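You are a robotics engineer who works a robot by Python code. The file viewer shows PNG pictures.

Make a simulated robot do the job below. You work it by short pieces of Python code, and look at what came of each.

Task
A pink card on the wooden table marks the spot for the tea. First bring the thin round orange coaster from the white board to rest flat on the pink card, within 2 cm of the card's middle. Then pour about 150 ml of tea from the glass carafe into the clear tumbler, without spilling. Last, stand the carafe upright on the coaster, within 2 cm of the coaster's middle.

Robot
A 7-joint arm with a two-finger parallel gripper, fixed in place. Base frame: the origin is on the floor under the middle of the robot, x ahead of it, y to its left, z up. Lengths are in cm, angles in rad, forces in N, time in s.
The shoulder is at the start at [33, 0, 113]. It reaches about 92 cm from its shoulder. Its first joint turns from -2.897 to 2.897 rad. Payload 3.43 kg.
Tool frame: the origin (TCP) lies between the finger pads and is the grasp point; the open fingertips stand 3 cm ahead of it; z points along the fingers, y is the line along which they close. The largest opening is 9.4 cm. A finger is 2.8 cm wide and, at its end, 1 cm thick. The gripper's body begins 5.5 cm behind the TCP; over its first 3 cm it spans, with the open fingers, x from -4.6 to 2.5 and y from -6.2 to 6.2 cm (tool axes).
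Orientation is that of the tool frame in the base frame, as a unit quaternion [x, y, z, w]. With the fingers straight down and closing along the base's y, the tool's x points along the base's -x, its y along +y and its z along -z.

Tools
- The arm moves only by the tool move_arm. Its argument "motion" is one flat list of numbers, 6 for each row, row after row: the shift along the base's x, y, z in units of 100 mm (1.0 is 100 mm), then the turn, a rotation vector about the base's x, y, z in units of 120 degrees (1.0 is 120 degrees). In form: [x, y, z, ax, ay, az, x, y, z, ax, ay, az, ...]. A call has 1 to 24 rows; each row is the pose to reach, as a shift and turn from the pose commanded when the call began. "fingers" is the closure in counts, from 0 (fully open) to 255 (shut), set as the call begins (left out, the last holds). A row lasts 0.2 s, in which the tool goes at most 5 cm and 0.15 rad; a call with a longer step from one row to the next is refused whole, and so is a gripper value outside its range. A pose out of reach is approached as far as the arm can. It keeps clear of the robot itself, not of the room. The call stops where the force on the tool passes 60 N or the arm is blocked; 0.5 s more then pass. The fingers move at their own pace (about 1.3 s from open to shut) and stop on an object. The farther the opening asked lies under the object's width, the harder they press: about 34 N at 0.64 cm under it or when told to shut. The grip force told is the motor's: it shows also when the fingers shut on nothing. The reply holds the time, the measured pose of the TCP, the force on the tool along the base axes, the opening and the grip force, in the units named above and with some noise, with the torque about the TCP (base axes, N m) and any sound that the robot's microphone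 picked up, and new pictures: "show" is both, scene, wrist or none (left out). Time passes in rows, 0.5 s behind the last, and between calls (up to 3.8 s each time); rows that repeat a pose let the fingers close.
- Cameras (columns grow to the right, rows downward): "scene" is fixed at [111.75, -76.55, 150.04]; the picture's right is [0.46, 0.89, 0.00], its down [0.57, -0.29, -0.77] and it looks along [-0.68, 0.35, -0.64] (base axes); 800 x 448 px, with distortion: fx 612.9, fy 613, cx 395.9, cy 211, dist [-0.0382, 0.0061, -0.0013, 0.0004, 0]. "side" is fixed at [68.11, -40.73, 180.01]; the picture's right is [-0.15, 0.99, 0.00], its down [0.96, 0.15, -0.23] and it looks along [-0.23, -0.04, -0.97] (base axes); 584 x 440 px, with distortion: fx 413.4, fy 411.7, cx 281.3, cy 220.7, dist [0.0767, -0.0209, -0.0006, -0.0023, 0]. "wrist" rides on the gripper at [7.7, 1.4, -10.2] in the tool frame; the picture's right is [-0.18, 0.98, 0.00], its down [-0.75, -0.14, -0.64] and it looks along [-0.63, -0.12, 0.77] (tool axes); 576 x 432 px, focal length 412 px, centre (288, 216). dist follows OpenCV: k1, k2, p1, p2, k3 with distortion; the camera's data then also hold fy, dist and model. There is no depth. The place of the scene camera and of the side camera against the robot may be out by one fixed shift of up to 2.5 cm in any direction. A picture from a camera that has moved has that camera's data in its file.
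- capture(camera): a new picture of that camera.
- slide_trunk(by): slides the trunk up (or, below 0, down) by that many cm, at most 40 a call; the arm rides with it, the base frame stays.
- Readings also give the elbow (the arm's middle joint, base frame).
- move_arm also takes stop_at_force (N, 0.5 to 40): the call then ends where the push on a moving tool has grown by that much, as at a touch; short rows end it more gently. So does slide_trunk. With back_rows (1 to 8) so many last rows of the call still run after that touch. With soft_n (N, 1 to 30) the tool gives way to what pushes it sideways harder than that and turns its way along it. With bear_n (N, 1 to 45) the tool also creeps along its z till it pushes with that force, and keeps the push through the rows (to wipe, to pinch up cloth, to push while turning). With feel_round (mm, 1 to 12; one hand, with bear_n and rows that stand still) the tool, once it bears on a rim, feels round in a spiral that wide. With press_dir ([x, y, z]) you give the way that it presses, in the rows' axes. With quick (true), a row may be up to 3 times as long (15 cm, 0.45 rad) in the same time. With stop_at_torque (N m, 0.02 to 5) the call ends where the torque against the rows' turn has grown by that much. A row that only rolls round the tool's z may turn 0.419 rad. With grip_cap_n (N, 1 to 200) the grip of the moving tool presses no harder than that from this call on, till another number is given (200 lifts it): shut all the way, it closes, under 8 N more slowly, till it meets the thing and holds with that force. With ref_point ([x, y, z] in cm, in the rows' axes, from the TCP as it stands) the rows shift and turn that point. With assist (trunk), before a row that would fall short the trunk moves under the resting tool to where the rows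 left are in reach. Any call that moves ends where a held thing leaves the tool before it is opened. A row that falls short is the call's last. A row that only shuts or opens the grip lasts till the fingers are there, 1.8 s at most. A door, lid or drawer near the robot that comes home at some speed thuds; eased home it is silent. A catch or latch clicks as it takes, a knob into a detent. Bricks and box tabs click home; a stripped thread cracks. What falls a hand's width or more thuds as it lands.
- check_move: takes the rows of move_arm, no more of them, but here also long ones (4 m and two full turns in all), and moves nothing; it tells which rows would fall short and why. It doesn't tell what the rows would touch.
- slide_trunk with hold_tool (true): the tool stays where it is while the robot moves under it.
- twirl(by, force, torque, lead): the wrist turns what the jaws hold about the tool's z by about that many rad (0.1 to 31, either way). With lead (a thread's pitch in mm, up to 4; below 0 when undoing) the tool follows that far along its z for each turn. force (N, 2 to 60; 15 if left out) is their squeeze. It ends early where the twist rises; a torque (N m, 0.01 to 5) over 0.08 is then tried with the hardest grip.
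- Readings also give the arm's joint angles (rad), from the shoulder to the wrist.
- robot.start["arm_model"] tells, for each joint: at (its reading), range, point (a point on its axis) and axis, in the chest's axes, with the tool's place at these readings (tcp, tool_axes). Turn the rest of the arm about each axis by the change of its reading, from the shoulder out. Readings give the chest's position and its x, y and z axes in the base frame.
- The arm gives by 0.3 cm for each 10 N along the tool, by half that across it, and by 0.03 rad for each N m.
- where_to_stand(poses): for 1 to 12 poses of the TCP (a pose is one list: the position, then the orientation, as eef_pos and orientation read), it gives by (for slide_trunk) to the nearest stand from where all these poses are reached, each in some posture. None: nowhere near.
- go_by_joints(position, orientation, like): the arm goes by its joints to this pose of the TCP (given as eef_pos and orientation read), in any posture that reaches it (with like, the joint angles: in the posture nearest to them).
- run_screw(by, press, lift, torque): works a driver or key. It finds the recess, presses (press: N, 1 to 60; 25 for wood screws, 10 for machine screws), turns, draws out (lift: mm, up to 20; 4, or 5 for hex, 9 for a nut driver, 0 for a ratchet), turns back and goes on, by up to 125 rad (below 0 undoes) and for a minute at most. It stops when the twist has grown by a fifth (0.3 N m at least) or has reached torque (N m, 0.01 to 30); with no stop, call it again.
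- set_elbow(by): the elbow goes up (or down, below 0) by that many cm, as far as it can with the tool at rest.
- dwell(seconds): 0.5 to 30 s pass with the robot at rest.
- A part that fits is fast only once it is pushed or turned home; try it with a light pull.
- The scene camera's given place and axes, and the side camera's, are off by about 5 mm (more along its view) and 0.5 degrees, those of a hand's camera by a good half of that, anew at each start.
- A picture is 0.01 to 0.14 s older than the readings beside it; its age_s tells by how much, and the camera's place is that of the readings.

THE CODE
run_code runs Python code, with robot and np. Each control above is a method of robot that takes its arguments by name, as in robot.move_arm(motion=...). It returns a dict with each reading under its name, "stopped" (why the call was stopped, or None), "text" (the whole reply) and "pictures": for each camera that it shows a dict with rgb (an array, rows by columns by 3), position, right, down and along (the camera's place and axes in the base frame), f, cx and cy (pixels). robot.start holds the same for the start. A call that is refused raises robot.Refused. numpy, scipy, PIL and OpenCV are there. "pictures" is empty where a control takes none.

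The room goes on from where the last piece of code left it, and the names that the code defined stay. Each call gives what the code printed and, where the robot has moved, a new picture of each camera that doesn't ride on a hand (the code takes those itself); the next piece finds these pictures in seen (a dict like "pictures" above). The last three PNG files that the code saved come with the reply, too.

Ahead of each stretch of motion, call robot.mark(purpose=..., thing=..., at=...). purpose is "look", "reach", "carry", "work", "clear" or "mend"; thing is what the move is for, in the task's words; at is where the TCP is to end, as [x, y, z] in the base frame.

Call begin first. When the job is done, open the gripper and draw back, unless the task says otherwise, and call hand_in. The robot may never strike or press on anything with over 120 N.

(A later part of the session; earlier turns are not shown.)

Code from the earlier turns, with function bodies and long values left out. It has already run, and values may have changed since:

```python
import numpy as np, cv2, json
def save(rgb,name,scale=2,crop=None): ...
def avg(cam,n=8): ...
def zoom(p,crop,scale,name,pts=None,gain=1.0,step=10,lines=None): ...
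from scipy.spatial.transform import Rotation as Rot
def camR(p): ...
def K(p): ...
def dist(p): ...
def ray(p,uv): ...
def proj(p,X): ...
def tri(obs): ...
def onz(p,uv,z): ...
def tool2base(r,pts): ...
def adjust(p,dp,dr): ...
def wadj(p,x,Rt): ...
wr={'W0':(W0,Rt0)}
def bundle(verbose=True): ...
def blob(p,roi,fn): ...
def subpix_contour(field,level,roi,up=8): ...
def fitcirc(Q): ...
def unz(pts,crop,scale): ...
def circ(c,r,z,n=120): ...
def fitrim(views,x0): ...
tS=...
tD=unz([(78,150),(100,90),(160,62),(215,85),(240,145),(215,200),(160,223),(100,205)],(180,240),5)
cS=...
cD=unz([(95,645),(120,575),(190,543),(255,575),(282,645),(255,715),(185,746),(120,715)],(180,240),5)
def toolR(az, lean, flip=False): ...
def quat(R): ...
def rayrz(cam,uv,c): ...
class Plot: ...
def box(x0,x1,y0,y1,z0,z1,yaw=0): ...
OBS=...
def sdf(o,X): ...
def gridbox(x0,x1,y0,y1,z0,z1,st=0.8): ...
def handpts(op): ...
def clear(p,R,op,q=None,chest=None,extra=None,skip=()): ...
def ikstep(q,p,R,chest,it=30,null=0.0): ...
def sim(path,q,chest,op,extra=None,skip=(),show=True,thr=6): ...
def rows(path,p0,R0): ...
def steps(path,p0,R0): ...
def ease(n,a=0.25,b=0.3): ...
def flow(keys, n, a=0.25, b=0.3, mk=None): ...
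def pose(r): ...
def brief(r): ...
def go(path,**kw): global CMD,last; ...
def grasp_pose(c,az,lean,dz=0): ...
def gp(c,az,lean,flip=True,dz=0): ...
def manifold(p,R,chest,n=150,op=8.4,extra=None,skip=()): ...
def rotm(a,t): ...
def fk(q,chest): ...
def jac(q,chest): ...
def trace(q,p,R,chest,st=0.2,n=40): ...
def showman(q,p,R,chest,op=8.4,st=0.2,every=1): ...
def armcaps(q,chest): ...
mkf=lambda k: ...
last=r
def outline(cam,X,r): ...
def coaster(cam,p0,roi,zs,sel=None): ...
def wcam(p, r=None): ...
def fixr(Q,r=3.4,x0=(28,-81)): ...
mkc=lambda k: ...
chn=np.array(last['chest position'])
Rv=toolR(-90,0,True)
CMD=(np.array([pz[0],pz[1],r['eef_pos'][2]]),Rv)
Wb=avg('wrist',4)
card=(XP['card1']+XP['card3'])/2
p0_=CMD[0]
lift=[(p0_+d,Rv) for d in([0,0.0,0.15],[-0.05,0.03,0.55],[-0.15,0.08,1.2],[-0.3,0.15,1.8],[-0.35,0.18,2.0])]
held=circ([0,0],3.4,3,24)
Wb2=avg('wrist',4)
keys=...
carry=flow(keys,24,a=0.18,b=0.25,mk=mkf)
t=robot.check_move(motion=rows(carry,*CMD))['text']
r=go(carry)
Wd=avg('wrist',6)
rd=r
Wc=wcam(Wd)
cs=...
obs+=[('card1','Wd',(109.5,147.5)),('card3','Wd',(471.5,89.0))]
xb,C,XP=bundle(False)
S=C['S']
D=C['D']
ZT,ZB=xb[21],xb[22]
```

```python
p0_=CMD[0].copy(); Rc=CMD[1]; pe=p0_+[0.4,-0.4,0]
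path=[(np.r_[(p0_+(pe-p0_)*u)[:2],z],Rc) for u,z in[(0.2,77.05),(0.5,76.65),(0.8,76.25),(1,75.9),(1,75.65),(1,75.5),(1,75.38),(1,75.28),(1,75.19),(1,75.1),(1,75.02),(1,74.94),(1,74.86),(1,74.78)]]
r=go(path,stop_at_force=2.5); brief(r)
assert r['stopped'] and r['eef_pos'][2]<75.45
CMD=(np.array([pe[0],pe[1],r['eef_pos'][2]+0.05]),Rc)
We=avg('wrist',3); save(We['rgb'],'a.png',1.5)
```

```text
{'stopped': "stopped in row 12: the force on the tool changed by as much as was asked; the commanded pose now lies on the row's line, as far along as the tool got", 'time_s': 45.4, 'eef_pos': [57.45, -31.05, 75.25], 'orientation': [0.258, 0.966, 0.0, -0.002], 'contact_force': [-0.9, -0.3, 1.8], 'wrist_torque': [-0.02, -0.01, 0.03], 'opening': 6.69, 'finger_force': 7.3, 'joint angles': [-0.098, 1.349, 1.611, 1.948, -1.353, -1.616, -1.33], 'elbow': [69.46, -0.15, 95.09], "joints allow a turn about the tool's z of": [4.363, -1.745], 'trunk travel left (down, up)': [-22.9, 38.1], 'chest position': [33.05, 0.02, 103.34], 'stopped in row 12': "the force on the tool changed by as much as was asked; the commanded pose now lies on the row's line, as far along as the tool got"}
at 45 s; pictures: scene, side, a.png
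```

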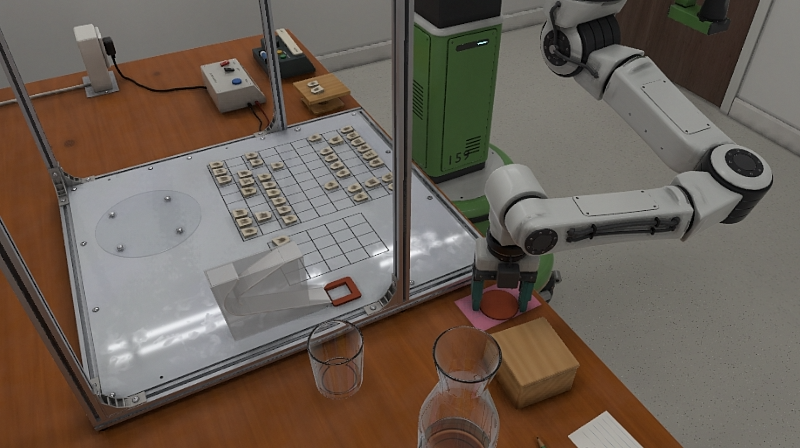

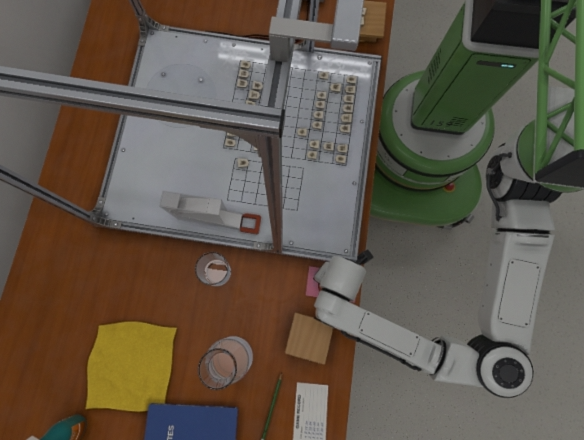

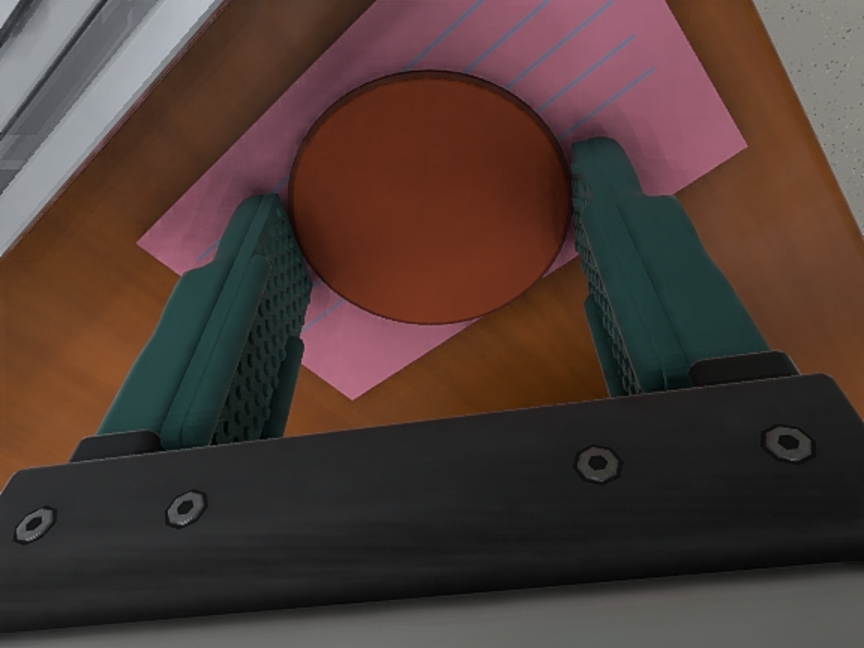

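```python
ZT=72.15; CA=np.array([78.64,-52.79]); TU=np.array([58.72,-60.68]); ZR=81.2
OBS['table']=box(-60,110,-111,-22.9,68,ZT); OBS['tumbler']=('c',TU,4.0,ZT,ZR); OBS['carafe']=('c',CA,4.9,ZT,ZT+14); OBS['neck']=('c',CA,3.7,ZT+14,97.0)
OBS['block']=box(71.1-4.8,71.1+4.8,-35-4.8,-35+4.8,ZT,78.3,np.radians(-6)); OBS['post']=box(49.1,51.5,-47.0,-44.6,ZT,146)
PH=np.array([0,11,12,13,14.5,16,17.5,18.3,19.2,20,21.5,23,24.75]); PR=np.array([4.87,4.87,4.76,4.55,4.0,3.4,2.92,2.78,2.72,2.78,3.03,3.32,3.72])
HG=19.2; HT=24.75
def vol_table(wall=0.25,base=0.8):
    g=0.12; xs=np.arange(-4.8,4.8,g)+g/2; hs=np.arange(base,HT,g)+g/2
    X,H=np.meshgrid(xs,hs); ri=np.interp(H,PH,PR)-wall; w=2*np.sqrt(np.maximum(ri**2-X**2,0))*g*g
    out=[]
    for th in range(60,102,2):
        t=np.radians(th); Z=H*np.cos(t)-X*np.sin(t); rr=np.interp(hs,PH,PR)-wall; zl=hs*np.cos(t)-rr*np.sin(t)
        sill=zl[hs>15].max(); hsill=hs[hs>15][zl[hs>15].argmax()]
        out.append((th,round(w[(Z<sill)&(H<hsill)].sum()),round(w[Z<zl[-1]].sum())))
    return out
print(vol_table())
def pourR(az,tilt):
    R=toolR(az,90,True); return Rot.from_rotvec(R[:,2]*np.radians(tilt)).as_matrix()@R
print('mouth dir at 90',-pourR(-78,90)[:,0])
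a=np.linspace(0,2*np.pi,24); hh=np.linspace(0,HT,26)
carpts=np.vstack([np.c_[np.full(24,HG-h),np.interp(h,PH,PR)*np.cos(a),np.interp(h,PH,PR)*np.sin(a)] for h in hh])
LIP=np.array([HG-HT,-3.6,0.0])
def lip_pose(lip,az,tilt):
    R=pourR(az,tilt); return np.array(lip)-R@LIP,R
AZG=-76; Rk=toolR(AZG,90,True); pk=np.array([*CA,ZT+HG]); prek=pk-Rk[:,2]*9
p0_=CMD[0]
keys=[[*(p0_+[0,0,0.2]),-30,0],[p0_[0]+0.5,p0_[1],81,-32,4],[63,-32,89,-45,35],[71.5,-36.5,92.3,-65,70],[*prek,AZG,90]]
reach=flow(keys,22,a=0.2,b=0.25,mk=mkf); print(steps(reach,*CMD).max(0))
chn=np.array(last['chest position'])
q=sim(reach,last['joint angles'],chn,9.4,thr=6)
q=sim([(prek+(pk-prek)*u,Rk) for u in np.linspace(0.2,1,5)],q,chn,9.4,thr=6,skip=[('fing','neck')])
print(robot.check_move(motion=rows(reach+[(pk,Rk)],*CMD))['text'])
AZP=-78; hb=np.array([-np.sin(np.radians(AZP)),np.cos(np.radians(AZP))]); print(hb)
lip0=pk+Rk@LIP; print(lip0)
mkp=lambda k:lip_pose(k[:3],k[3],k[4])
LP=np.r_[TU+hb*1.2,ZR+2.8]
keysP=[[*lip0,AZG,0],[*(lip0+[0,0,2.5]),AZG,0],[69.5,-56.5,98.5,-77,15],[63.5,-59.2,93,AZP,42],[LP[0]+0.6,LP[1],86.5,AZP,66],[*LP,AZP,78],[*LP,AZP,92]]
pp=flow(keysP,30,mk=mkp)
q=sim(pp,q,chn,5.5,extra=carpts,thr=7,skip=['carafe','neck'])
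```

```text
[(60, 991, 991), (62, 966, 966), (64, 936, 936), (66, 899, 899), (68, 855, 855), (70, 800, 800), (72, 731, 731), (74, 653, 653), (76, 571, 571), (78, 491, 487), (80, 421, 404), (82, 361, 325), (84, 306, 248), (86, 252, 178), (88, 204, 114), (90, 153, 58), (92, 116, 18), (94, 78, 1), (96, 49, 0), (98, 28, 0), (100, 16, 0)]
mouth dir at 90 [-0.98 -0.21  0.  ]
[3.03 0.11]
0 [ 57.81 -31.1   75.66] q [-0.1   1.36  1.6   1.95 -1.36 -1.62 -1.32] elb [69.44 -0.19 95.36] err 0.00
3 [ 58.49 -31.11  81.87] q [-0.1   1.46  1.5   2.01 -1.41 -1.66 -1.32] elb [70.1   0.06 99.4 ] err 0.00
6 [ 60.96 -31.52  87.02] q [-0.17  1.55  1.41  2.16 -1.26 -1.6  -1.26] elb [ 70.22   2.69 103.23] err 0.00
9 [ 64.03 -32.31  89.7 ] q [-0.29  1.55  1.37  2.26 -1.05 -1.44 -1.14] elb [ 69.62   7.15 103.36] err 0.00
12 [ 68.04 -34.14  91.64] q [-0.43  1.47  1.38  2.26 -0.85 -1.12 -0.94] elb [ 68.22  11.93 100.3 ] err 0.00
15 [ 72.22 -37.19  92.28] q [-0.49  1.35  1.45  2.13 -0.73 -0.68 -0.74] elb [66.81 13.88 95.84] err 0.00
18 [ 75.66 -42.51  91.67] q [-0.4   1.29  1.51  1.87 -0.66 -0.24 -0.65] elb [67.36 10.37 93.16] err 0.00
21 [ 76.46 -44.06  91.35] q [-0.36  1.28  1.52  1.79 -0.64 -0.14 -0.65] elb [67.64  8.89 92.73] err 0.00
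clear: [((0.5, 0), ('fing', 'table')), ((1.8, 0), ('fing', 'board')), ((2.6, 21), ('cam', 'block')), ((3.9, 21), ('fing', 'neck')), ((4.3, 0), ('body', 'block')), ((4.6, 3), ('fing', 'block')), ((4.7, 21), ('fing', 'carafe'))]
0 [ 76.9  -45.8   91.35] q [-0.31  1.28  1.51  1.74 -0.63 -0.14 -0.65] elb [68.06  7.14 92.79] err 0.00
3 [ 78.2  -51.04  91.35] q [-0.15  1.29  1.48  1.58 -0.62 -0.11 -0.67] elb [68.93  1.82 93.46] err 0.00
4 [ 78.64 -52.79  91.35] q [-0.1   1.3   1.47  1.52 -0.62 -0.1  -0.68] elb [69.08  0.01 93.84] err 0.00
clear: [((1.8, 4), ('body', 'neck')), ((2.6, 4), ('cam', 'block')), ((2.8, 4), ('body', 'carafe')), ((3.7, 2), ('fing', 'carafe')), ((4.4, 4), ('cam', 'carafe')), ((5.8, 4), ('cam', 'neck'))]
every row is in reach
[0.98 0.21]
[ 75.15 -53.66  96.9 ]
0 [ 78.64 -52.79  91.39] q [-0.1   1.3   1.47  1.52 -0.62 -0.1  -0.68] elb [69.08  0.01 93.87] err 0.00
3 [ 78.64 -52.79  93.47] q [-0.1   1.34  1.47  1.53 -0.64 -0.12 -0.69] elb [69.45  0.08 95.39] err 0.00
6 [ 75.61 -54.62  94.02] q [-0.07  1.31  1.42  1.6  -0.53 -0.22 -0.59] elb [69.18 -1.34 94.33] err 0.00
9 [ 72.69 -56.31  93.65] q [-0.02  1.29  1.4   1.65 -0.39 -0.29 -0.48] elb [68.91 -2.84 93.63] err 0.00
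12 [ 70.52 -57.49  92.01] q [ 0.01  1.27  1.42  1.69 -0.25 -0.34 -0.37] elb [68.55 -3.97 92.74] err 0.00
15 [ 68.73 -58.38  90.13] q [ 0.03  1.24  1.45  1.72 -0.1  -0.38 -0.27] elb [68.17 -4.91 91.91] err 0.00
18 [ 67.16 -59.03  87.92] q [ 0.06  1.23  1.5   1.74  0.04 -0.42 -0.16] elb [67.77 -5.71 91.09] err 0.00
21 [ 66.02 -59.13  86.27] q [ 0.07  1.23  1.55  1.77  0.16 -0.47 -0.05] elb [67.69 -6.09 91.06] err 0.00
24 [ 65.49 -59.24  87.32] q [ 0.08  1.3   1.59  1.8   0.2  -0.52  0.03] elb [68.34 -6.62 93.4 ] err 0.00
27 [ 65.22 -59.3   87.76] q [ 0.09  1.33  1.61  1.81  0.21 -0.54  0.07] elb [68.56 -6.9  94.43] err 0.00
29 [ 65.2  -59.3   87.79] q [ 0.09  1.33  1.61  1.82  0.21 -0.55  0.07] elb [68.58 -6.92 94.51] err 0.00
clear: [((0.0, 0), ('held', 'table')), ((1.5, 21), ('fing', 'tumbler')), ((2.6, 0), ('cam', 'block')), ((2.7, 21), ('held', 'tumbler')), ((2.8, 21), ('body', 'tumbler')), ((3.0, 5), ('held', 'book')), ((4.0, 21), ('body', 'block')), ((4.0, 21), ('wrist', 'block')), ((5.4, 29), ('body', 'post')), ((5.8, 28), ('wrist', 'post')), ((6.1, 29), ('fore', 'post'))]
at 45 s; pictures: scene, side
```

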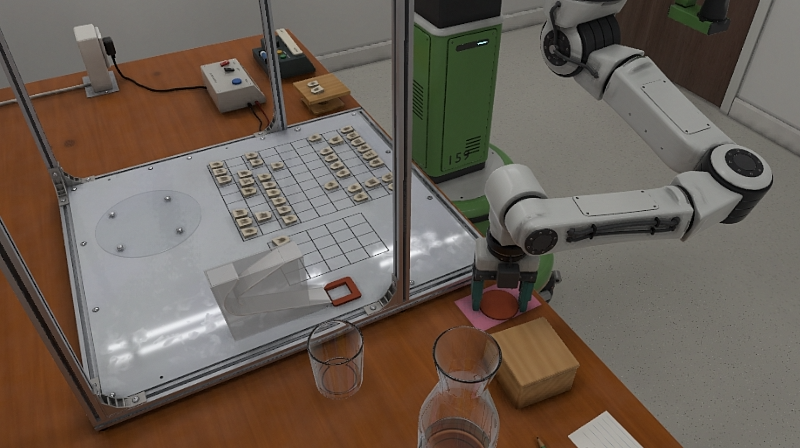

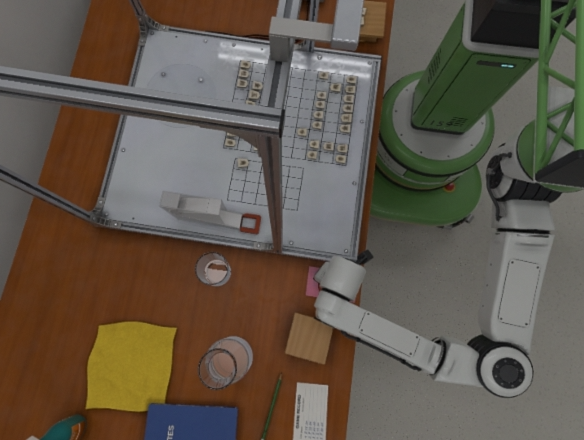

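```python
robot.mark(purpose='clear',thing='orange coaster',at=[float(v) for v in CMD[0]+[0,0,0.1]])
pr=CMD[0]+[0,0,0.1]
r=go([(pr,Rc)]*4,fingers=35); print(r['opening'],r['finger_force'],r['time_s'])
assert r['opening']>7.4
keys=[[*pr,-30,0],[pr[0]+0.4,pr[1],81,-31,2],[63,-32,89,-45,35],[71.5,-36.5,92.6,-65,70],[*(prek+[0,0,0.2]),AZG,90]]
reach=flow(keys,20,a=0.22,b=0.25,mk=mkf); print(steps(reach,*CMD).max(0))
t=robot.check_move(motion=rows(reach,*CMD))['text']; assert 'every row' in t
robot.mark(purpose='reach',thing='glass carafe',at=[float(v) for v in pk])
r=go(reach,fingers=0); brief(r)
print('cmd',CMD[0],'meas',pose(r)[0],np.degrees(Rot.from_matrix(pose(r)[1]@CMD[1].T).as_rotvec()))
Wf=avg('wrist',6); rf=r; save(Wf['rgb'],'a.png',2)
```

```text
8.1 0.0 46.2
[3.51 0.13]
{'stopped': None, 'time_s': 50.5, 'eef_pos': [76.27, -43.88, 91.73], 'orientation': [0.437, 0.558, -0.434, 0.556], 'contact_force': [0.4, -0.7, 0.0], 'wrist_torque': [-0.01, 0.0, -0.01], 'opening': 9.41, 'finger_force': 0.1, 'joint angles': [-0.36, 1.281, 1.518, 1.798, -0.649, -0.148, -0.644], 'elbow': [67.78, 8.7, 93.04], "joints allow a turn about the tool's z of": [5.061, -3.665], 'trunk travel left (down, up)': [-22.9, 38.1], 'chest position': [33.05, 0.02, 103.34]}
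cmd [ 76.46 -44.06  91.55] meas [ 76.27 -43.88  91.73] [ 0.29 -0.02 -0.04]
at 51 s; pictures: scene, side, a.png
```

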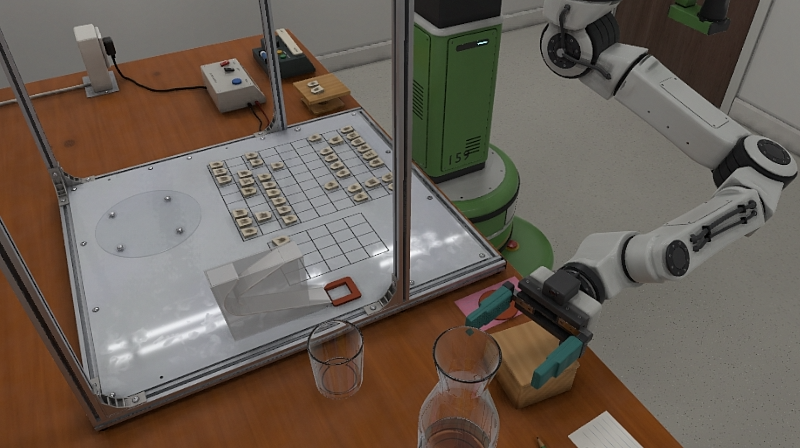

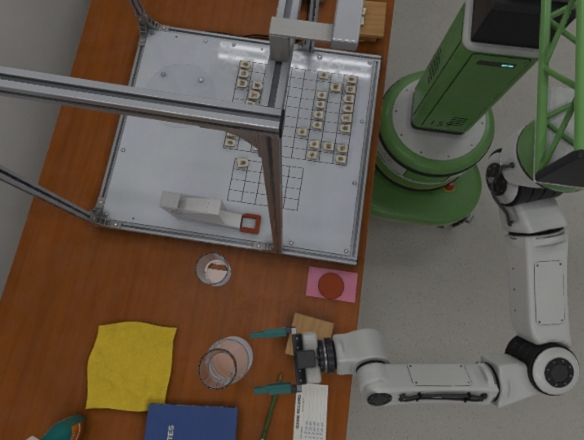

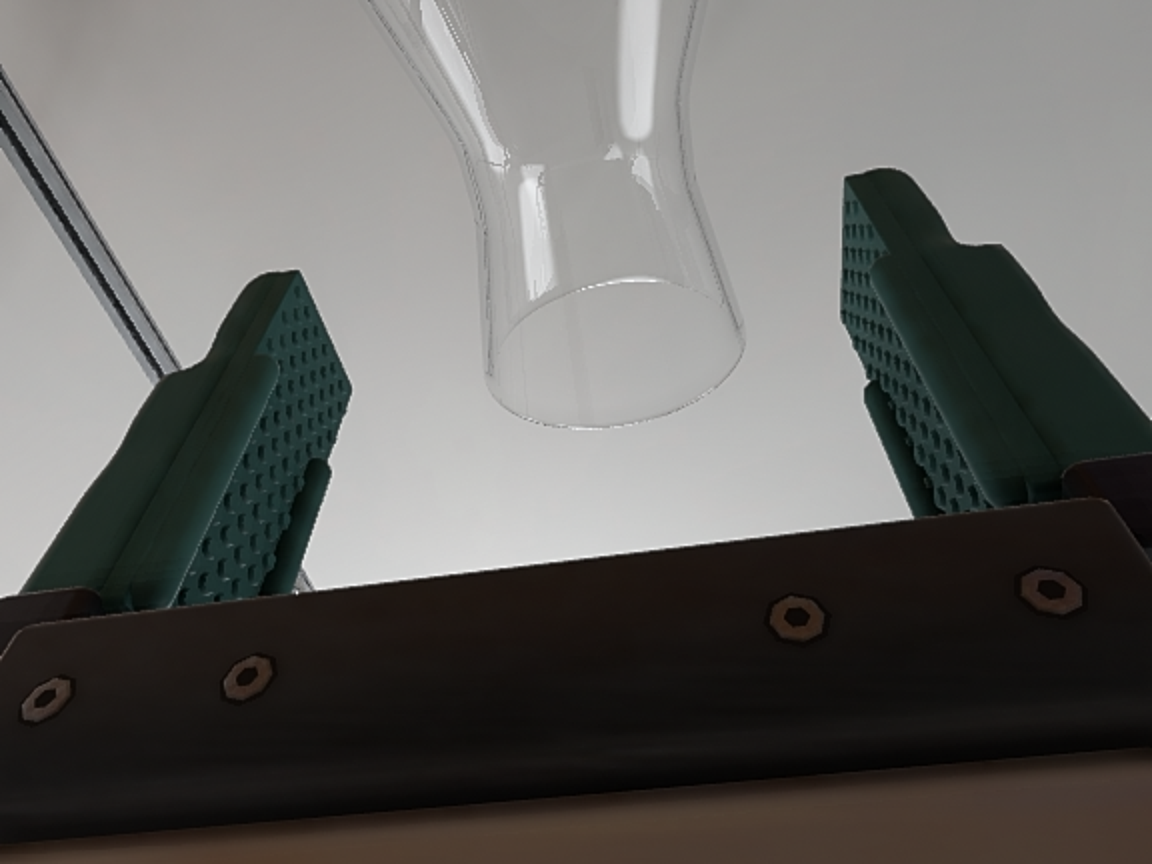

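```python
Wc=wcam(Wf); Sf=avg('scene',4); Df=avg('side',6)
rim=np.array([(487,385),(500,408),(540,424),(590,428),(650,418),(705,393),(738,361),(744,338),(725,305),(690,286),(640,279),(590,286),(540,308),(503,343)])/2-0.25
print('rim',fitrim([(Wc,rim),(S,cS),(D,cD)],[78.6,-52.8,97,3.6]))
for z in(96.8,96.9,97.0,97.1): print(z,fitcirc(np.array([onz(Wc,uv,z) for uv in rim])))
# silhouette overlay
def sil(cam,c,z0):
    hs=np.linspace(8,HT,60); L=[]
    for h in hs: L.append(proj(cam,circ(c,np.interp(h,PH,PR),z0+h,60)))
    return L
zoom(Wf,(160,0,400,230),5.5,'a.png',gain=1.4,lines=[proj(Wc,circ(CA,np.interp(h,PH,PR),ZT+h)) for h in(14.5,16,17.5,19.2,21.5,HT)])
zoom(Wf,(160,0,400,230),5.5,'b.png',gain=1.4)
g=Df['rgb'][...,2]; c=subpix_contour(-g,-75,(315,271,347,300)); print('coaster',fitcirc(np.array([onz(D,uv,ZT+0.25) for uv in c[::4]])),'card',(XP['card1']+XP['card3'])/2)
zoom(Df,(240,250,380,410),7,'c.png',gain=1.3,pts=np.vstack([proj(D,[XP['card1'],XP['card2'],XP['card3']]),proj(D,tool2base(rf,[[x,y,3] for x in(-1.4,1.4) for y in(-4.7,4.7)]))]))
```

```text
rim (array([ 78.66, -52.8 ,  97.07,   3.57]), np.float64(0.07816455800294043))
96.8 (array([ 78.57, -52.37]), np.float64(3.484014950775374), np.float64(0.0817895188519937))
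96.9 (array([ 78.59, -52.52]), np.float64(3.5115924076779166), np.float64(0.08243691760404812))
97.0 (array([ 78.62, -52.66]), np.float64(3.5391698645820835), np.float64(0.08308431635608583))
97.1 (array([ 78.64, -52.81]), np.float64(3.566747321484012), np.float64(0.08373171510813493))
coaster (array([ 57.96, -31.28]), np.float64(3.7246182225418787), np.float64(0.45363100578180415)) card [ 57.11 -30.84  72.15]
at 51 s; pictures: a.png, b.png, c.png
```

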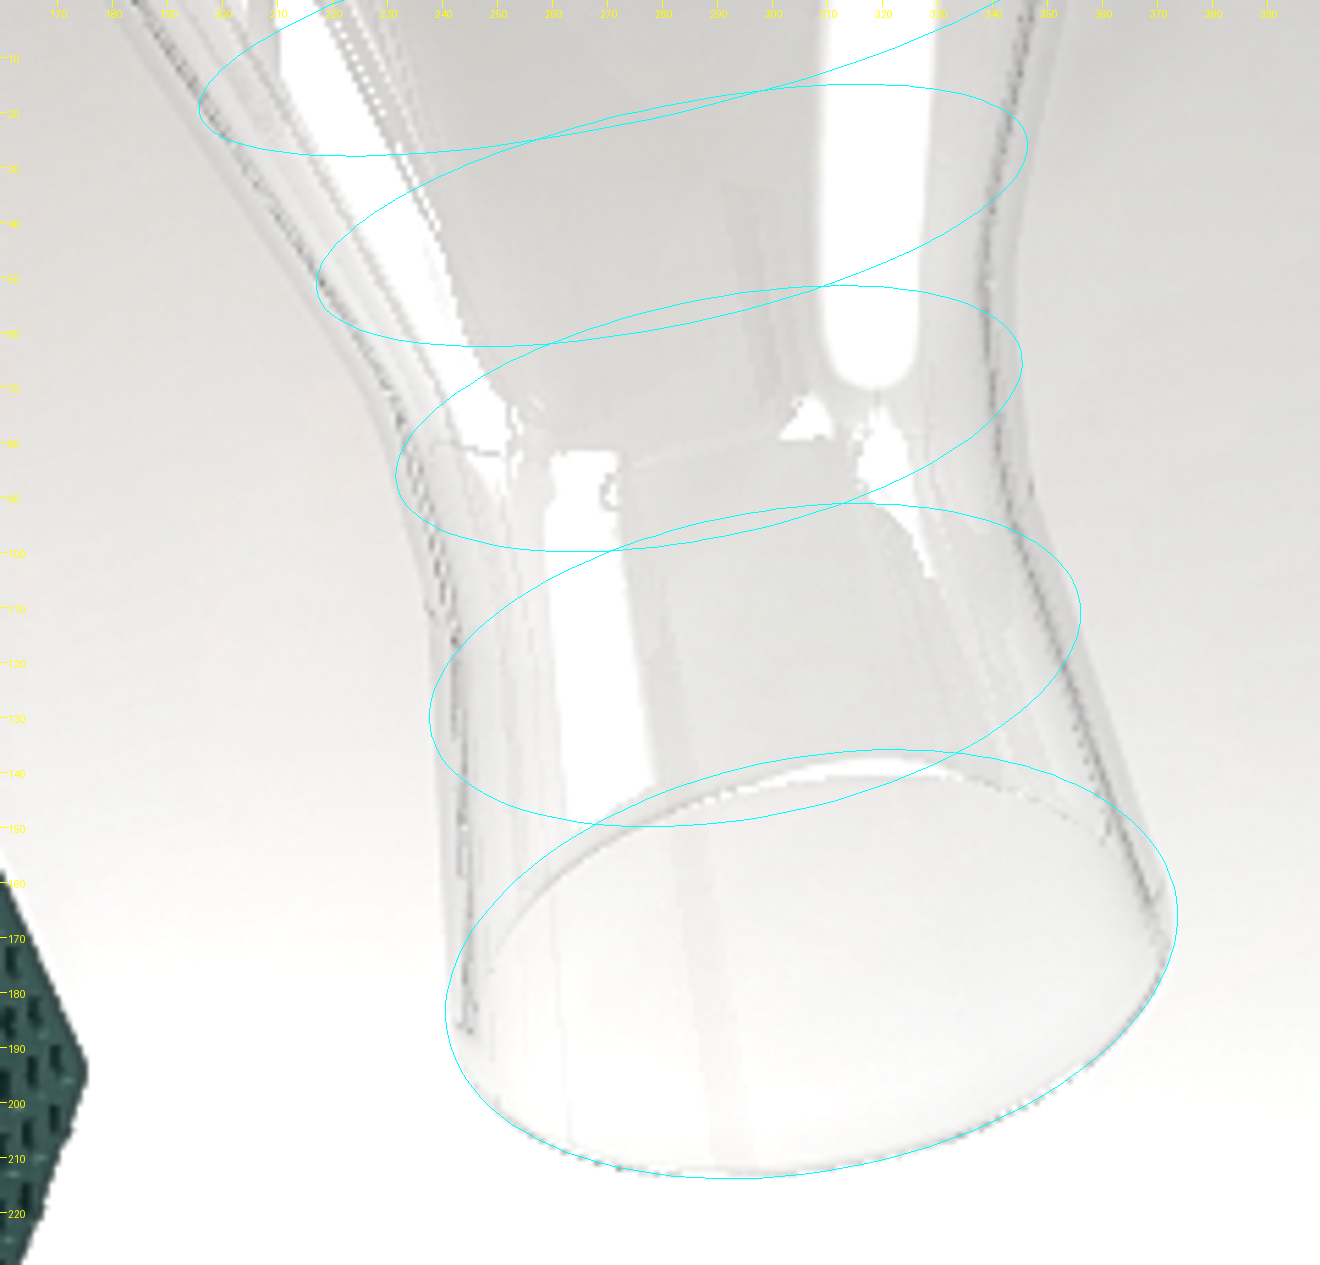

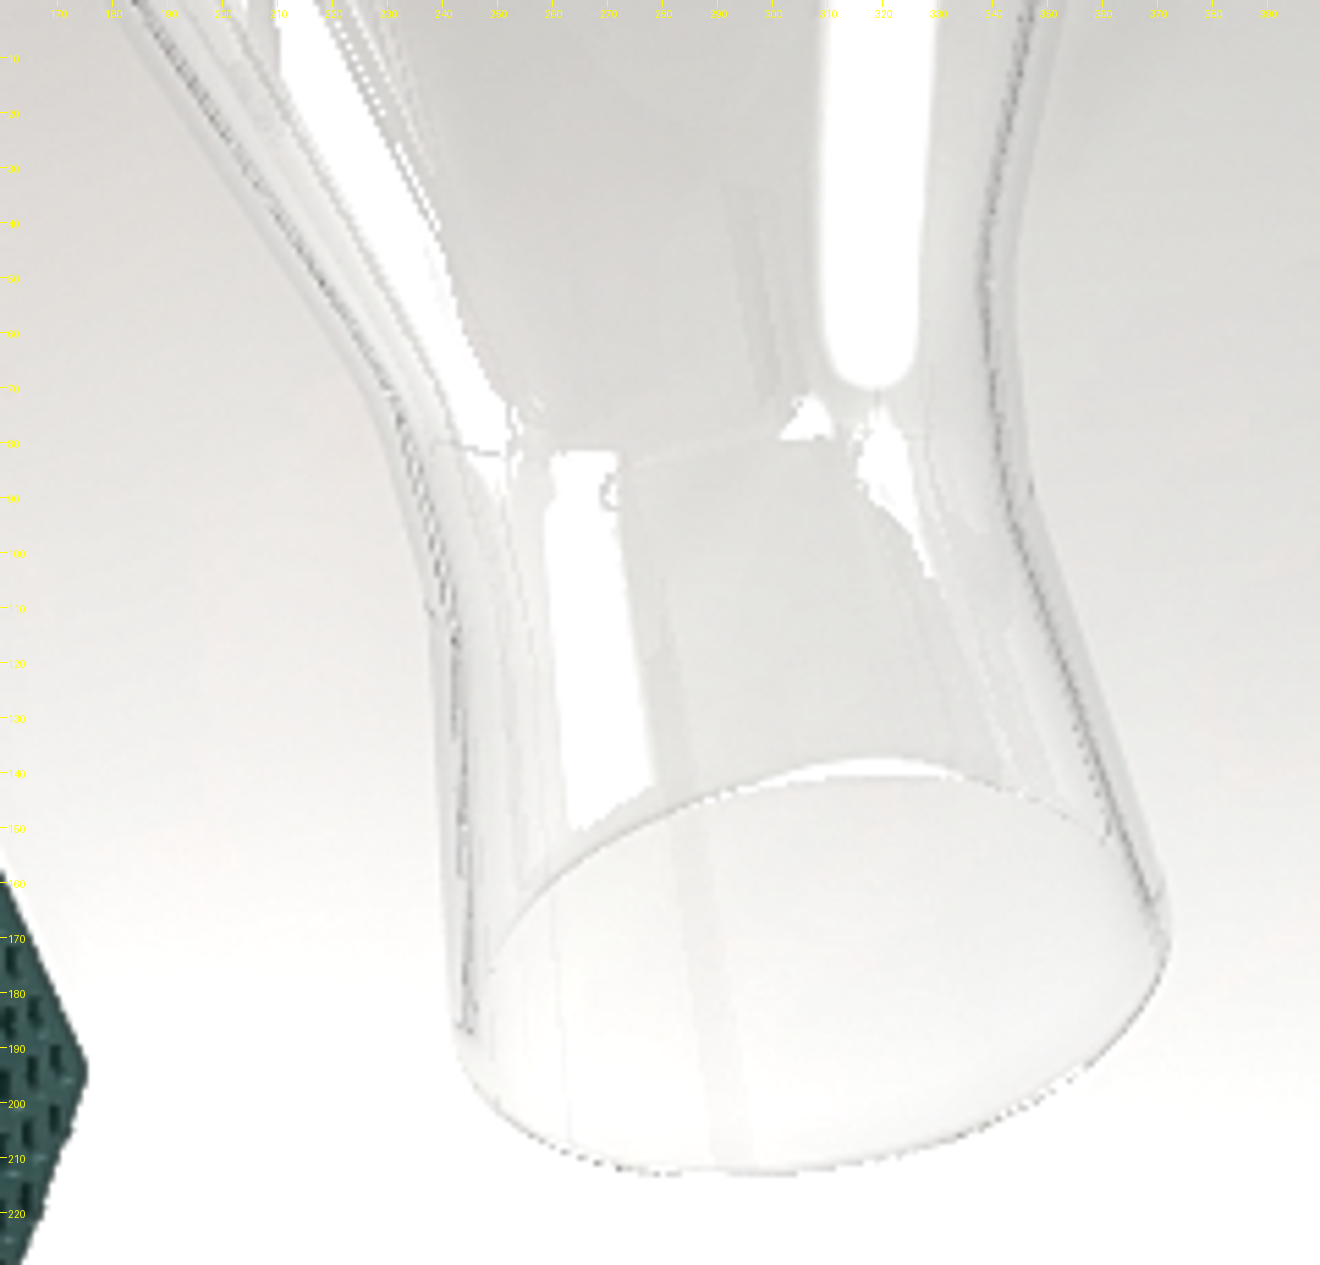

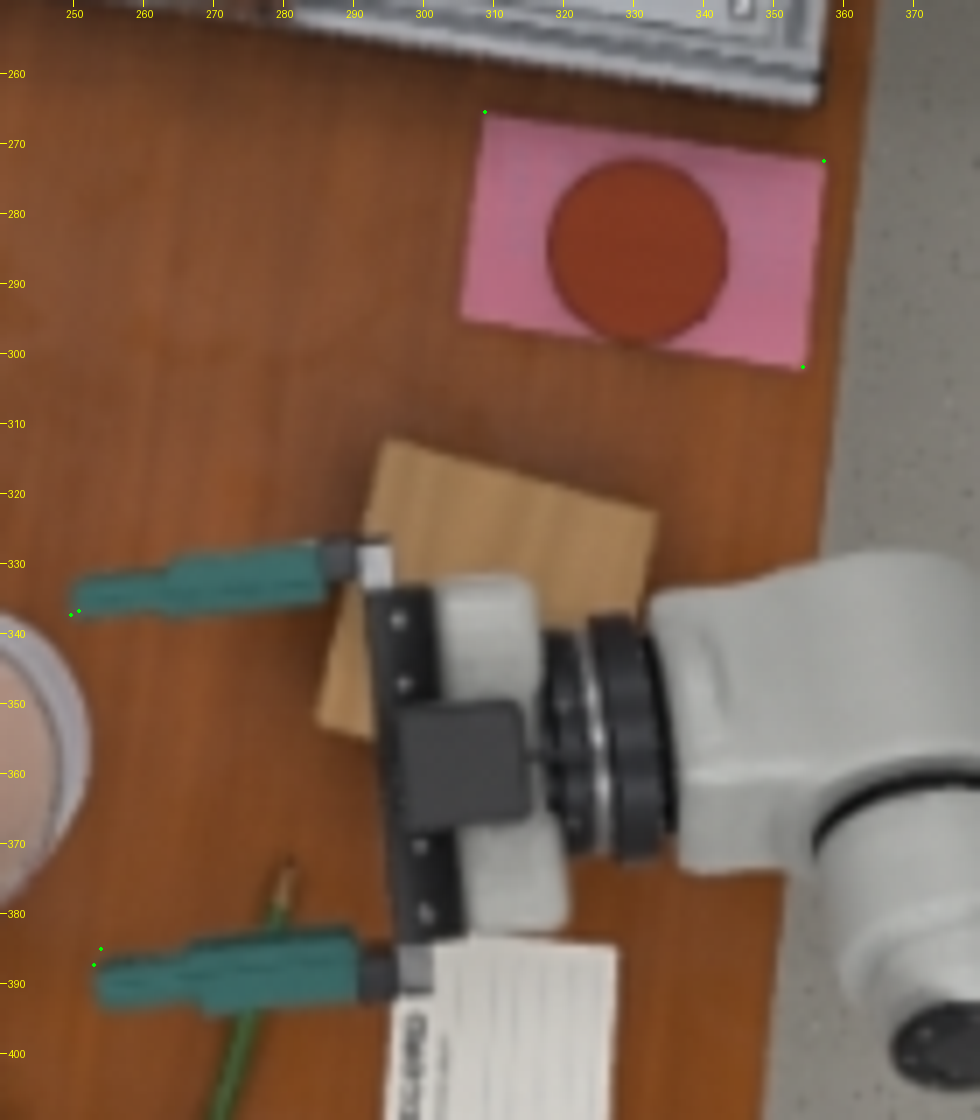

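```python
Lp=unz([(120,0),(180,100),(250,205),(320,310),(370,395),(400,470),(420,550),(430,630),(438,750),(446,900),(455,1030)],(160,0),5.5)
Rp=unz([(1068,0),(1042,110),(1022,220),(1015,310),(1020,400),(1037,490),(1065,580),(1100,690),(1135,790),(1168,900)],(160,0),5.5)
CA=np.array([78.65,-52.8])
for P_ in(Lp,Rp):
    out=[]
    for uv in P_:
        o,d=ray(Wc,uv); t=np.linspace(5,40,3000); X=o+t[:,None]*d; rr=np.linalg.norm(X[:,:2]-CA,axis=1); i=rr.argmin(); out.append((round(float(X[i,2]-ZT),1),round(float(rr[i]),2)))
    print(out)
e=unz([(548,250),(575,188),(637,160),(700,187),(728,250),(702,315),(637,345),(573,315)],(240,250),7)
cst=fitcirc(np.array([onz(D,uv,ZT+0.2) for uv in e])); print('coaster',cst)
```

```text
[(15.1, 3.72), (15.9, 3.52), (16.7, 3.24), (17.6, 2.94), (18.4, 2.74), (19.1, 2.67), (19.8, 2.69), (20.5, 2.79), (21.6, 3.02), (23.2, 3.35), (24.6, 3.64)]
[(16.5, 3.31), (17.3, 3.05), (18.1, 2.82), (18.8, 2.69), (19.6, 2.66), (20.4, 2.74), (21.2, 2.91), (22.3, 3.14), (23.4, 3.39), (24.7, 3.63)]
coaster (array([ 57.66, -30.95]), np.float64(3.332645578167811), np.float64(0.05321726030842876))
at 51 s; pictures: none, as the robot has not moved
```

```python
PH=np.array([0,11,12,13,14.5,15.9,16.7,17.5,18.3,19.4,20.5,21.5,23.2,24.8]); PR=np.array([4.87,4.87,4.76,4.55,4.02,3.52,3.24,2.98,2.77,2.66,2.78,2.98,3.35,3.68]); HT=24.8; HG=19.45
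off=np.array([-0.15,0.12,0.12])
pk=np.array([*CA,ZT+HG])+Rk[:,2]*0.3; pkc=pk-off
p0_=CMD[0]; path=[(p0_+(pkc-p0_)*u,Rk) for u in ease(8,0.35,0.5)]
r=go(path); brief(r)
Wg=avg('wrist',6); rg=r; Wc=wcam(Wg)
zoom(Wg,(0,0,576,432),2.2,'a.png',gain=1.2,step=40,lines=[proj(Wc,circ(CA,np.interp(h,PH,PR),ZT+h)) for h in(16,HG,HT)])
print('carafe axis in tool',pose(r)[1].T@(np.array([*CA,ZT+HG])-pose(r)[0]))
```

```text
{'stopped': None, 'time_s': 52.4, 'eef_pos': [78.62, -53.17, 91.54], 'orientation': [0.437, 0.559, -0.434, 0.556], 'contact_force': [0.2, 0.0, -0.4], 'wrist_torque': [0.01, 0.01, -0.01], 'opening': 9.41, 'finger_force': 0.0, 'joint angles': [-0.093, 1.311, 1.475, 1.504, -0.632, -0.103, -0.668], 'elbow': [69.13, -0.27, 94.2], "joints allow a turn about the tool's z of": [5.934, -4.712], 'trunk travel left (down, up)': [-22.9, 38.1], 'chest position': [33.05, 0.01, 103.34]}
carafe axis in tool [-0.06  0.12 -0.35]
at 52 s; pictures: scene, side, a.png
```

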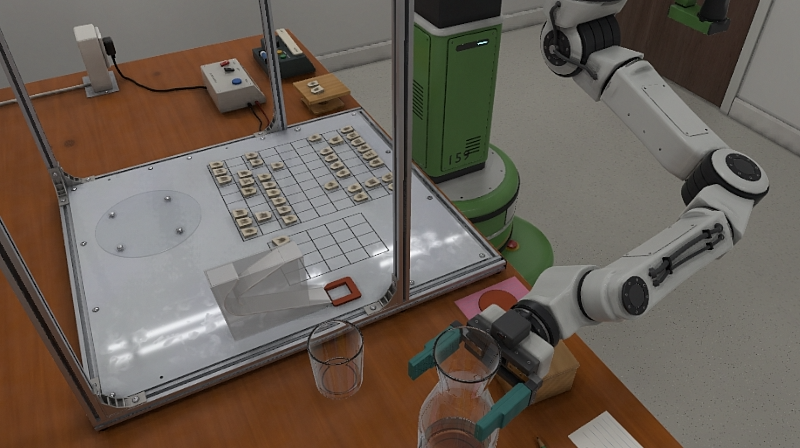

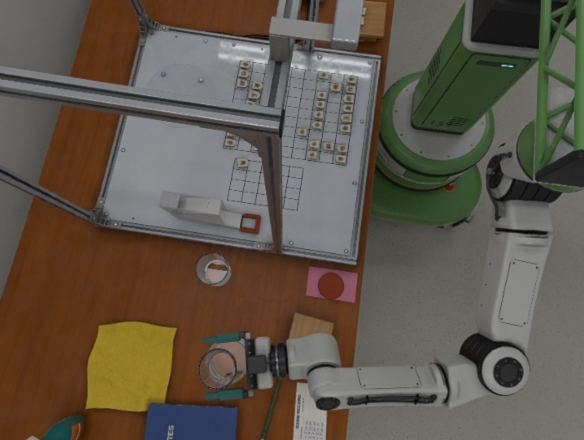

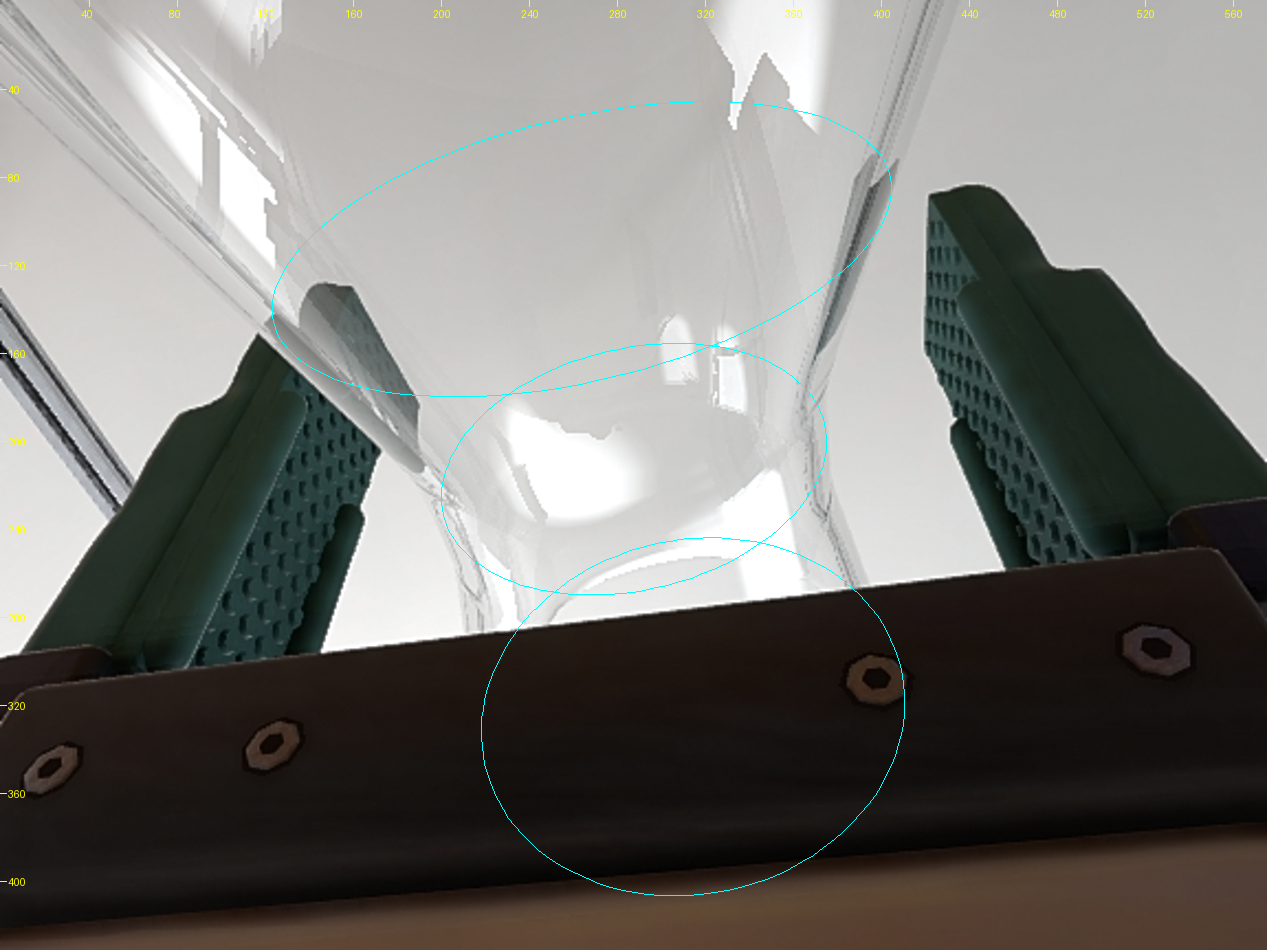

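```python
r=go([CMD],fingers=255,grip_cap_n=200); brief(r); rgrip=r
assert 4.9<r['opening']<6.2
Wh=avg('wrist',3)
robot.mark(purpose='carry',thing='glass carafe',at=[float(v) for v in CMD[0]+[0,0,2.5]])
p0_=CMD[0]; path=[(p0_+[0,0,2.5*u],Rk) for u in ease(6,0.5,0.5)]
r=go(path); brief(r)
r=robot.dwell(seconds=3); brief(r); last=r; rw0=r
Wi=avg('wrist',3)
save(Wi['rgb'],'a.png',2); save(np.clip(np.abs(Wi['rgb']-Wh['rgb'])*4,0,255),'b.png',1.5)
```

```text
{'stopped': None, 'time_s': 54.2, 'eef_pos': [78.54, -53.19, 91.38], 'orientation': [0.434, 0.558, -0.436, 0.556], 'contact_force': [-0.8, 0.3, -0.1], 'mean force': [-0.68, 0.24, 0.0], 'wrist_torque': [0.01, 0.0, 0.0], 'opening': 6.18, 'finger_force': 33.9, 'joint angles': [-0.094, 1.304, 1.471, 1.508, -0.632, -0.103, -0.668], 'elbow': [69.16, -0.76, 93.69], "joints allow a turn about the tool's z of": [5.934, -4.712], 'trunk travel left (down, up)': [-22.9, 38.1], 'chest position': [33.06, 0.01, 103.33]}
{'stopped': None, 'time_s': 55.8, 'eef_pos': [78.57, -53.25, 94.12], 'orientation': [0.435, 0.557, -0.435, 0.558], 'contact_force': [-0.3, -0.5, -8.7], 'wrist_torque': [-0.01, -0.01, 0.0], 'opening': 6.05, 'finger_force': 33.7, 'joint angles': [-0.094, 1.347, 1.452, 1.525, -0.658, -0.133, -0.677], 'elbow': [69.57, -0.09, 95.44], "joints allow a turn about the tool's z of": [4.712, -3.665], 'trunk travel left (down, up)': [-22.9, 38.1], 'chest position': [33.07, 0.0, 103.33]}
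{'stopped': None, 'time_s': 58.8, 'eef_pos': [78.59, -53.24, 94.09], 'orientation': [0.435, 0.556, -0.435, 0.559], 'contact_force': [0.6, -0.6, -7.0], 'mean force': [0.09, 0.0, -7.99], 'wrist_torque': [-0.03, -0.02, 0.03], 'opening': 6.05, 'finger_force': 33.5, 'joint angles': [-0.094, 1.346, 1.452, 1.525, -0.656, -0.133, -0.677], 'elbow': [69.48, -0.08, 95.55], 'trunk travel left (down, up)': [-22.9, 38.1], 'chest position': [33.07, 0.0, 103.33]}
at 59 s; pictures: scene, side, a.png, b.png
```

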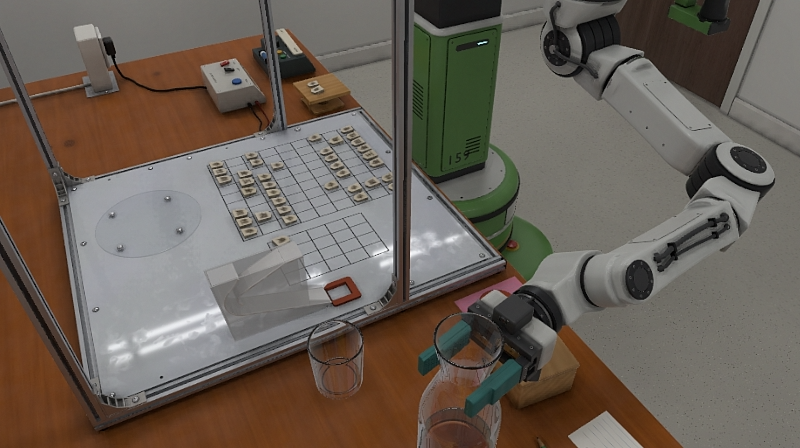

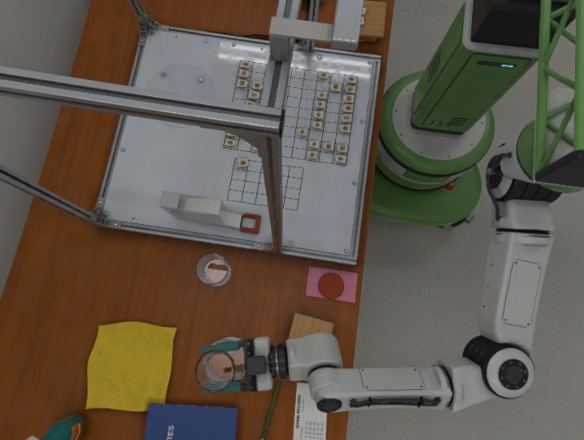

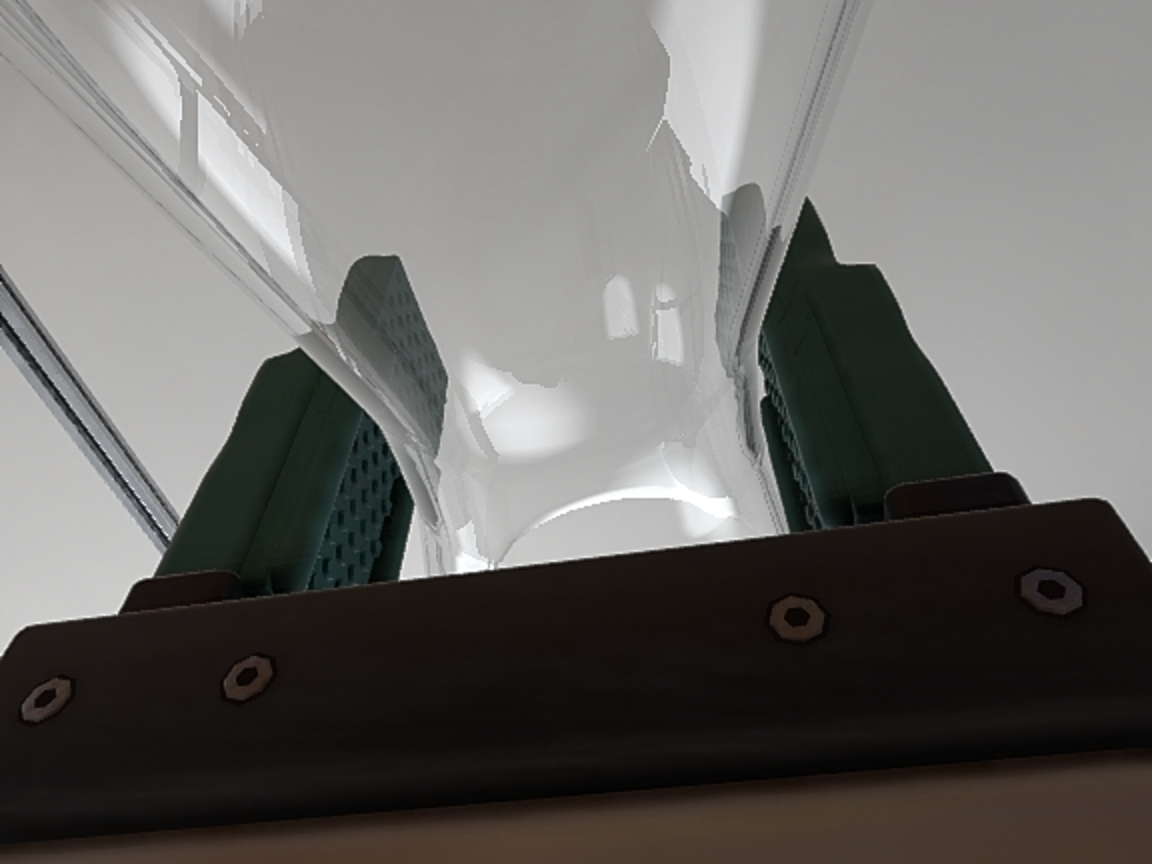

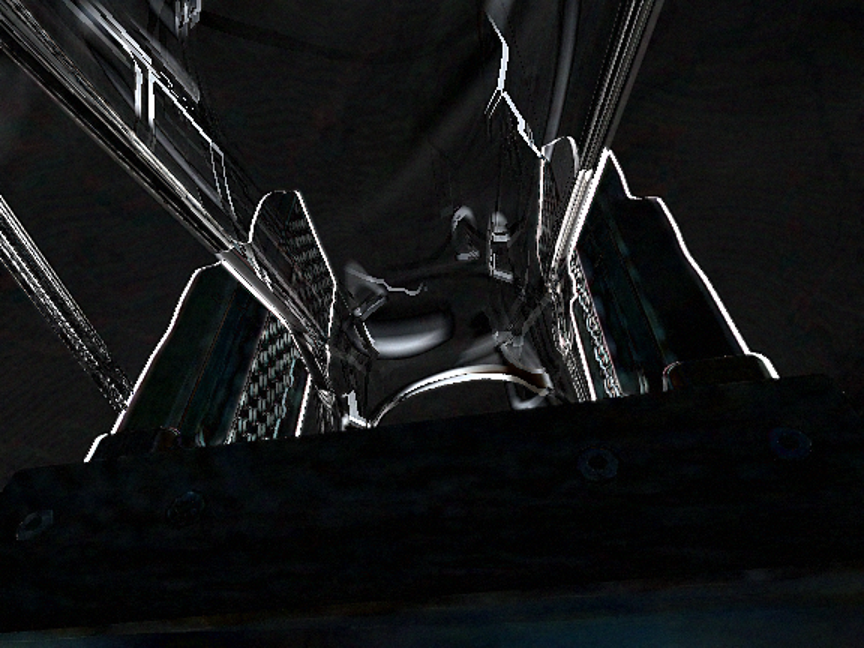

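```python
Si=avg('scene',8); Di=avg('side',6); pt,Rt=pose(rw0)
AXT=np.array([0,0.0,-0.35])  # point of carafe axis at the waist, tool axes
def car_ring(pt,Rt,h,r=None,n=80,ax=None):
    ax=AXT if ax is None else ax
    r=np.interp(h,PH,PR) if r is None else r; a=np.linspace(0,2*np.pi,n)
    return (np.c_[np.full(n,HG-h),r*np.cos(a),r*np.sin(a)]+ax)@Rt.T+pt
zoom(Si,(400,300,540,448),7,'a.png',gain=1.4,lines=[proj(S,car_ring(pt,Rt,HT,3.57))])
zoom(Di,(185,325,275,405),11,'b.png',gain=1.4,lines=[proj(D,car_ring(pt,Rt,HT,3.57)),proj(D,car_ring(pt,Rt,0.3))])
zoom(Si,(295,310,380,410),10,'c.png',gain=1.5,step=5,lines=[proj(S,circ(TU,3.88,ZR)),proj(S,circ(TU,3.45,ZT))])
```

```text
at 59 s; pictures: a.png, b.png, c.png
```

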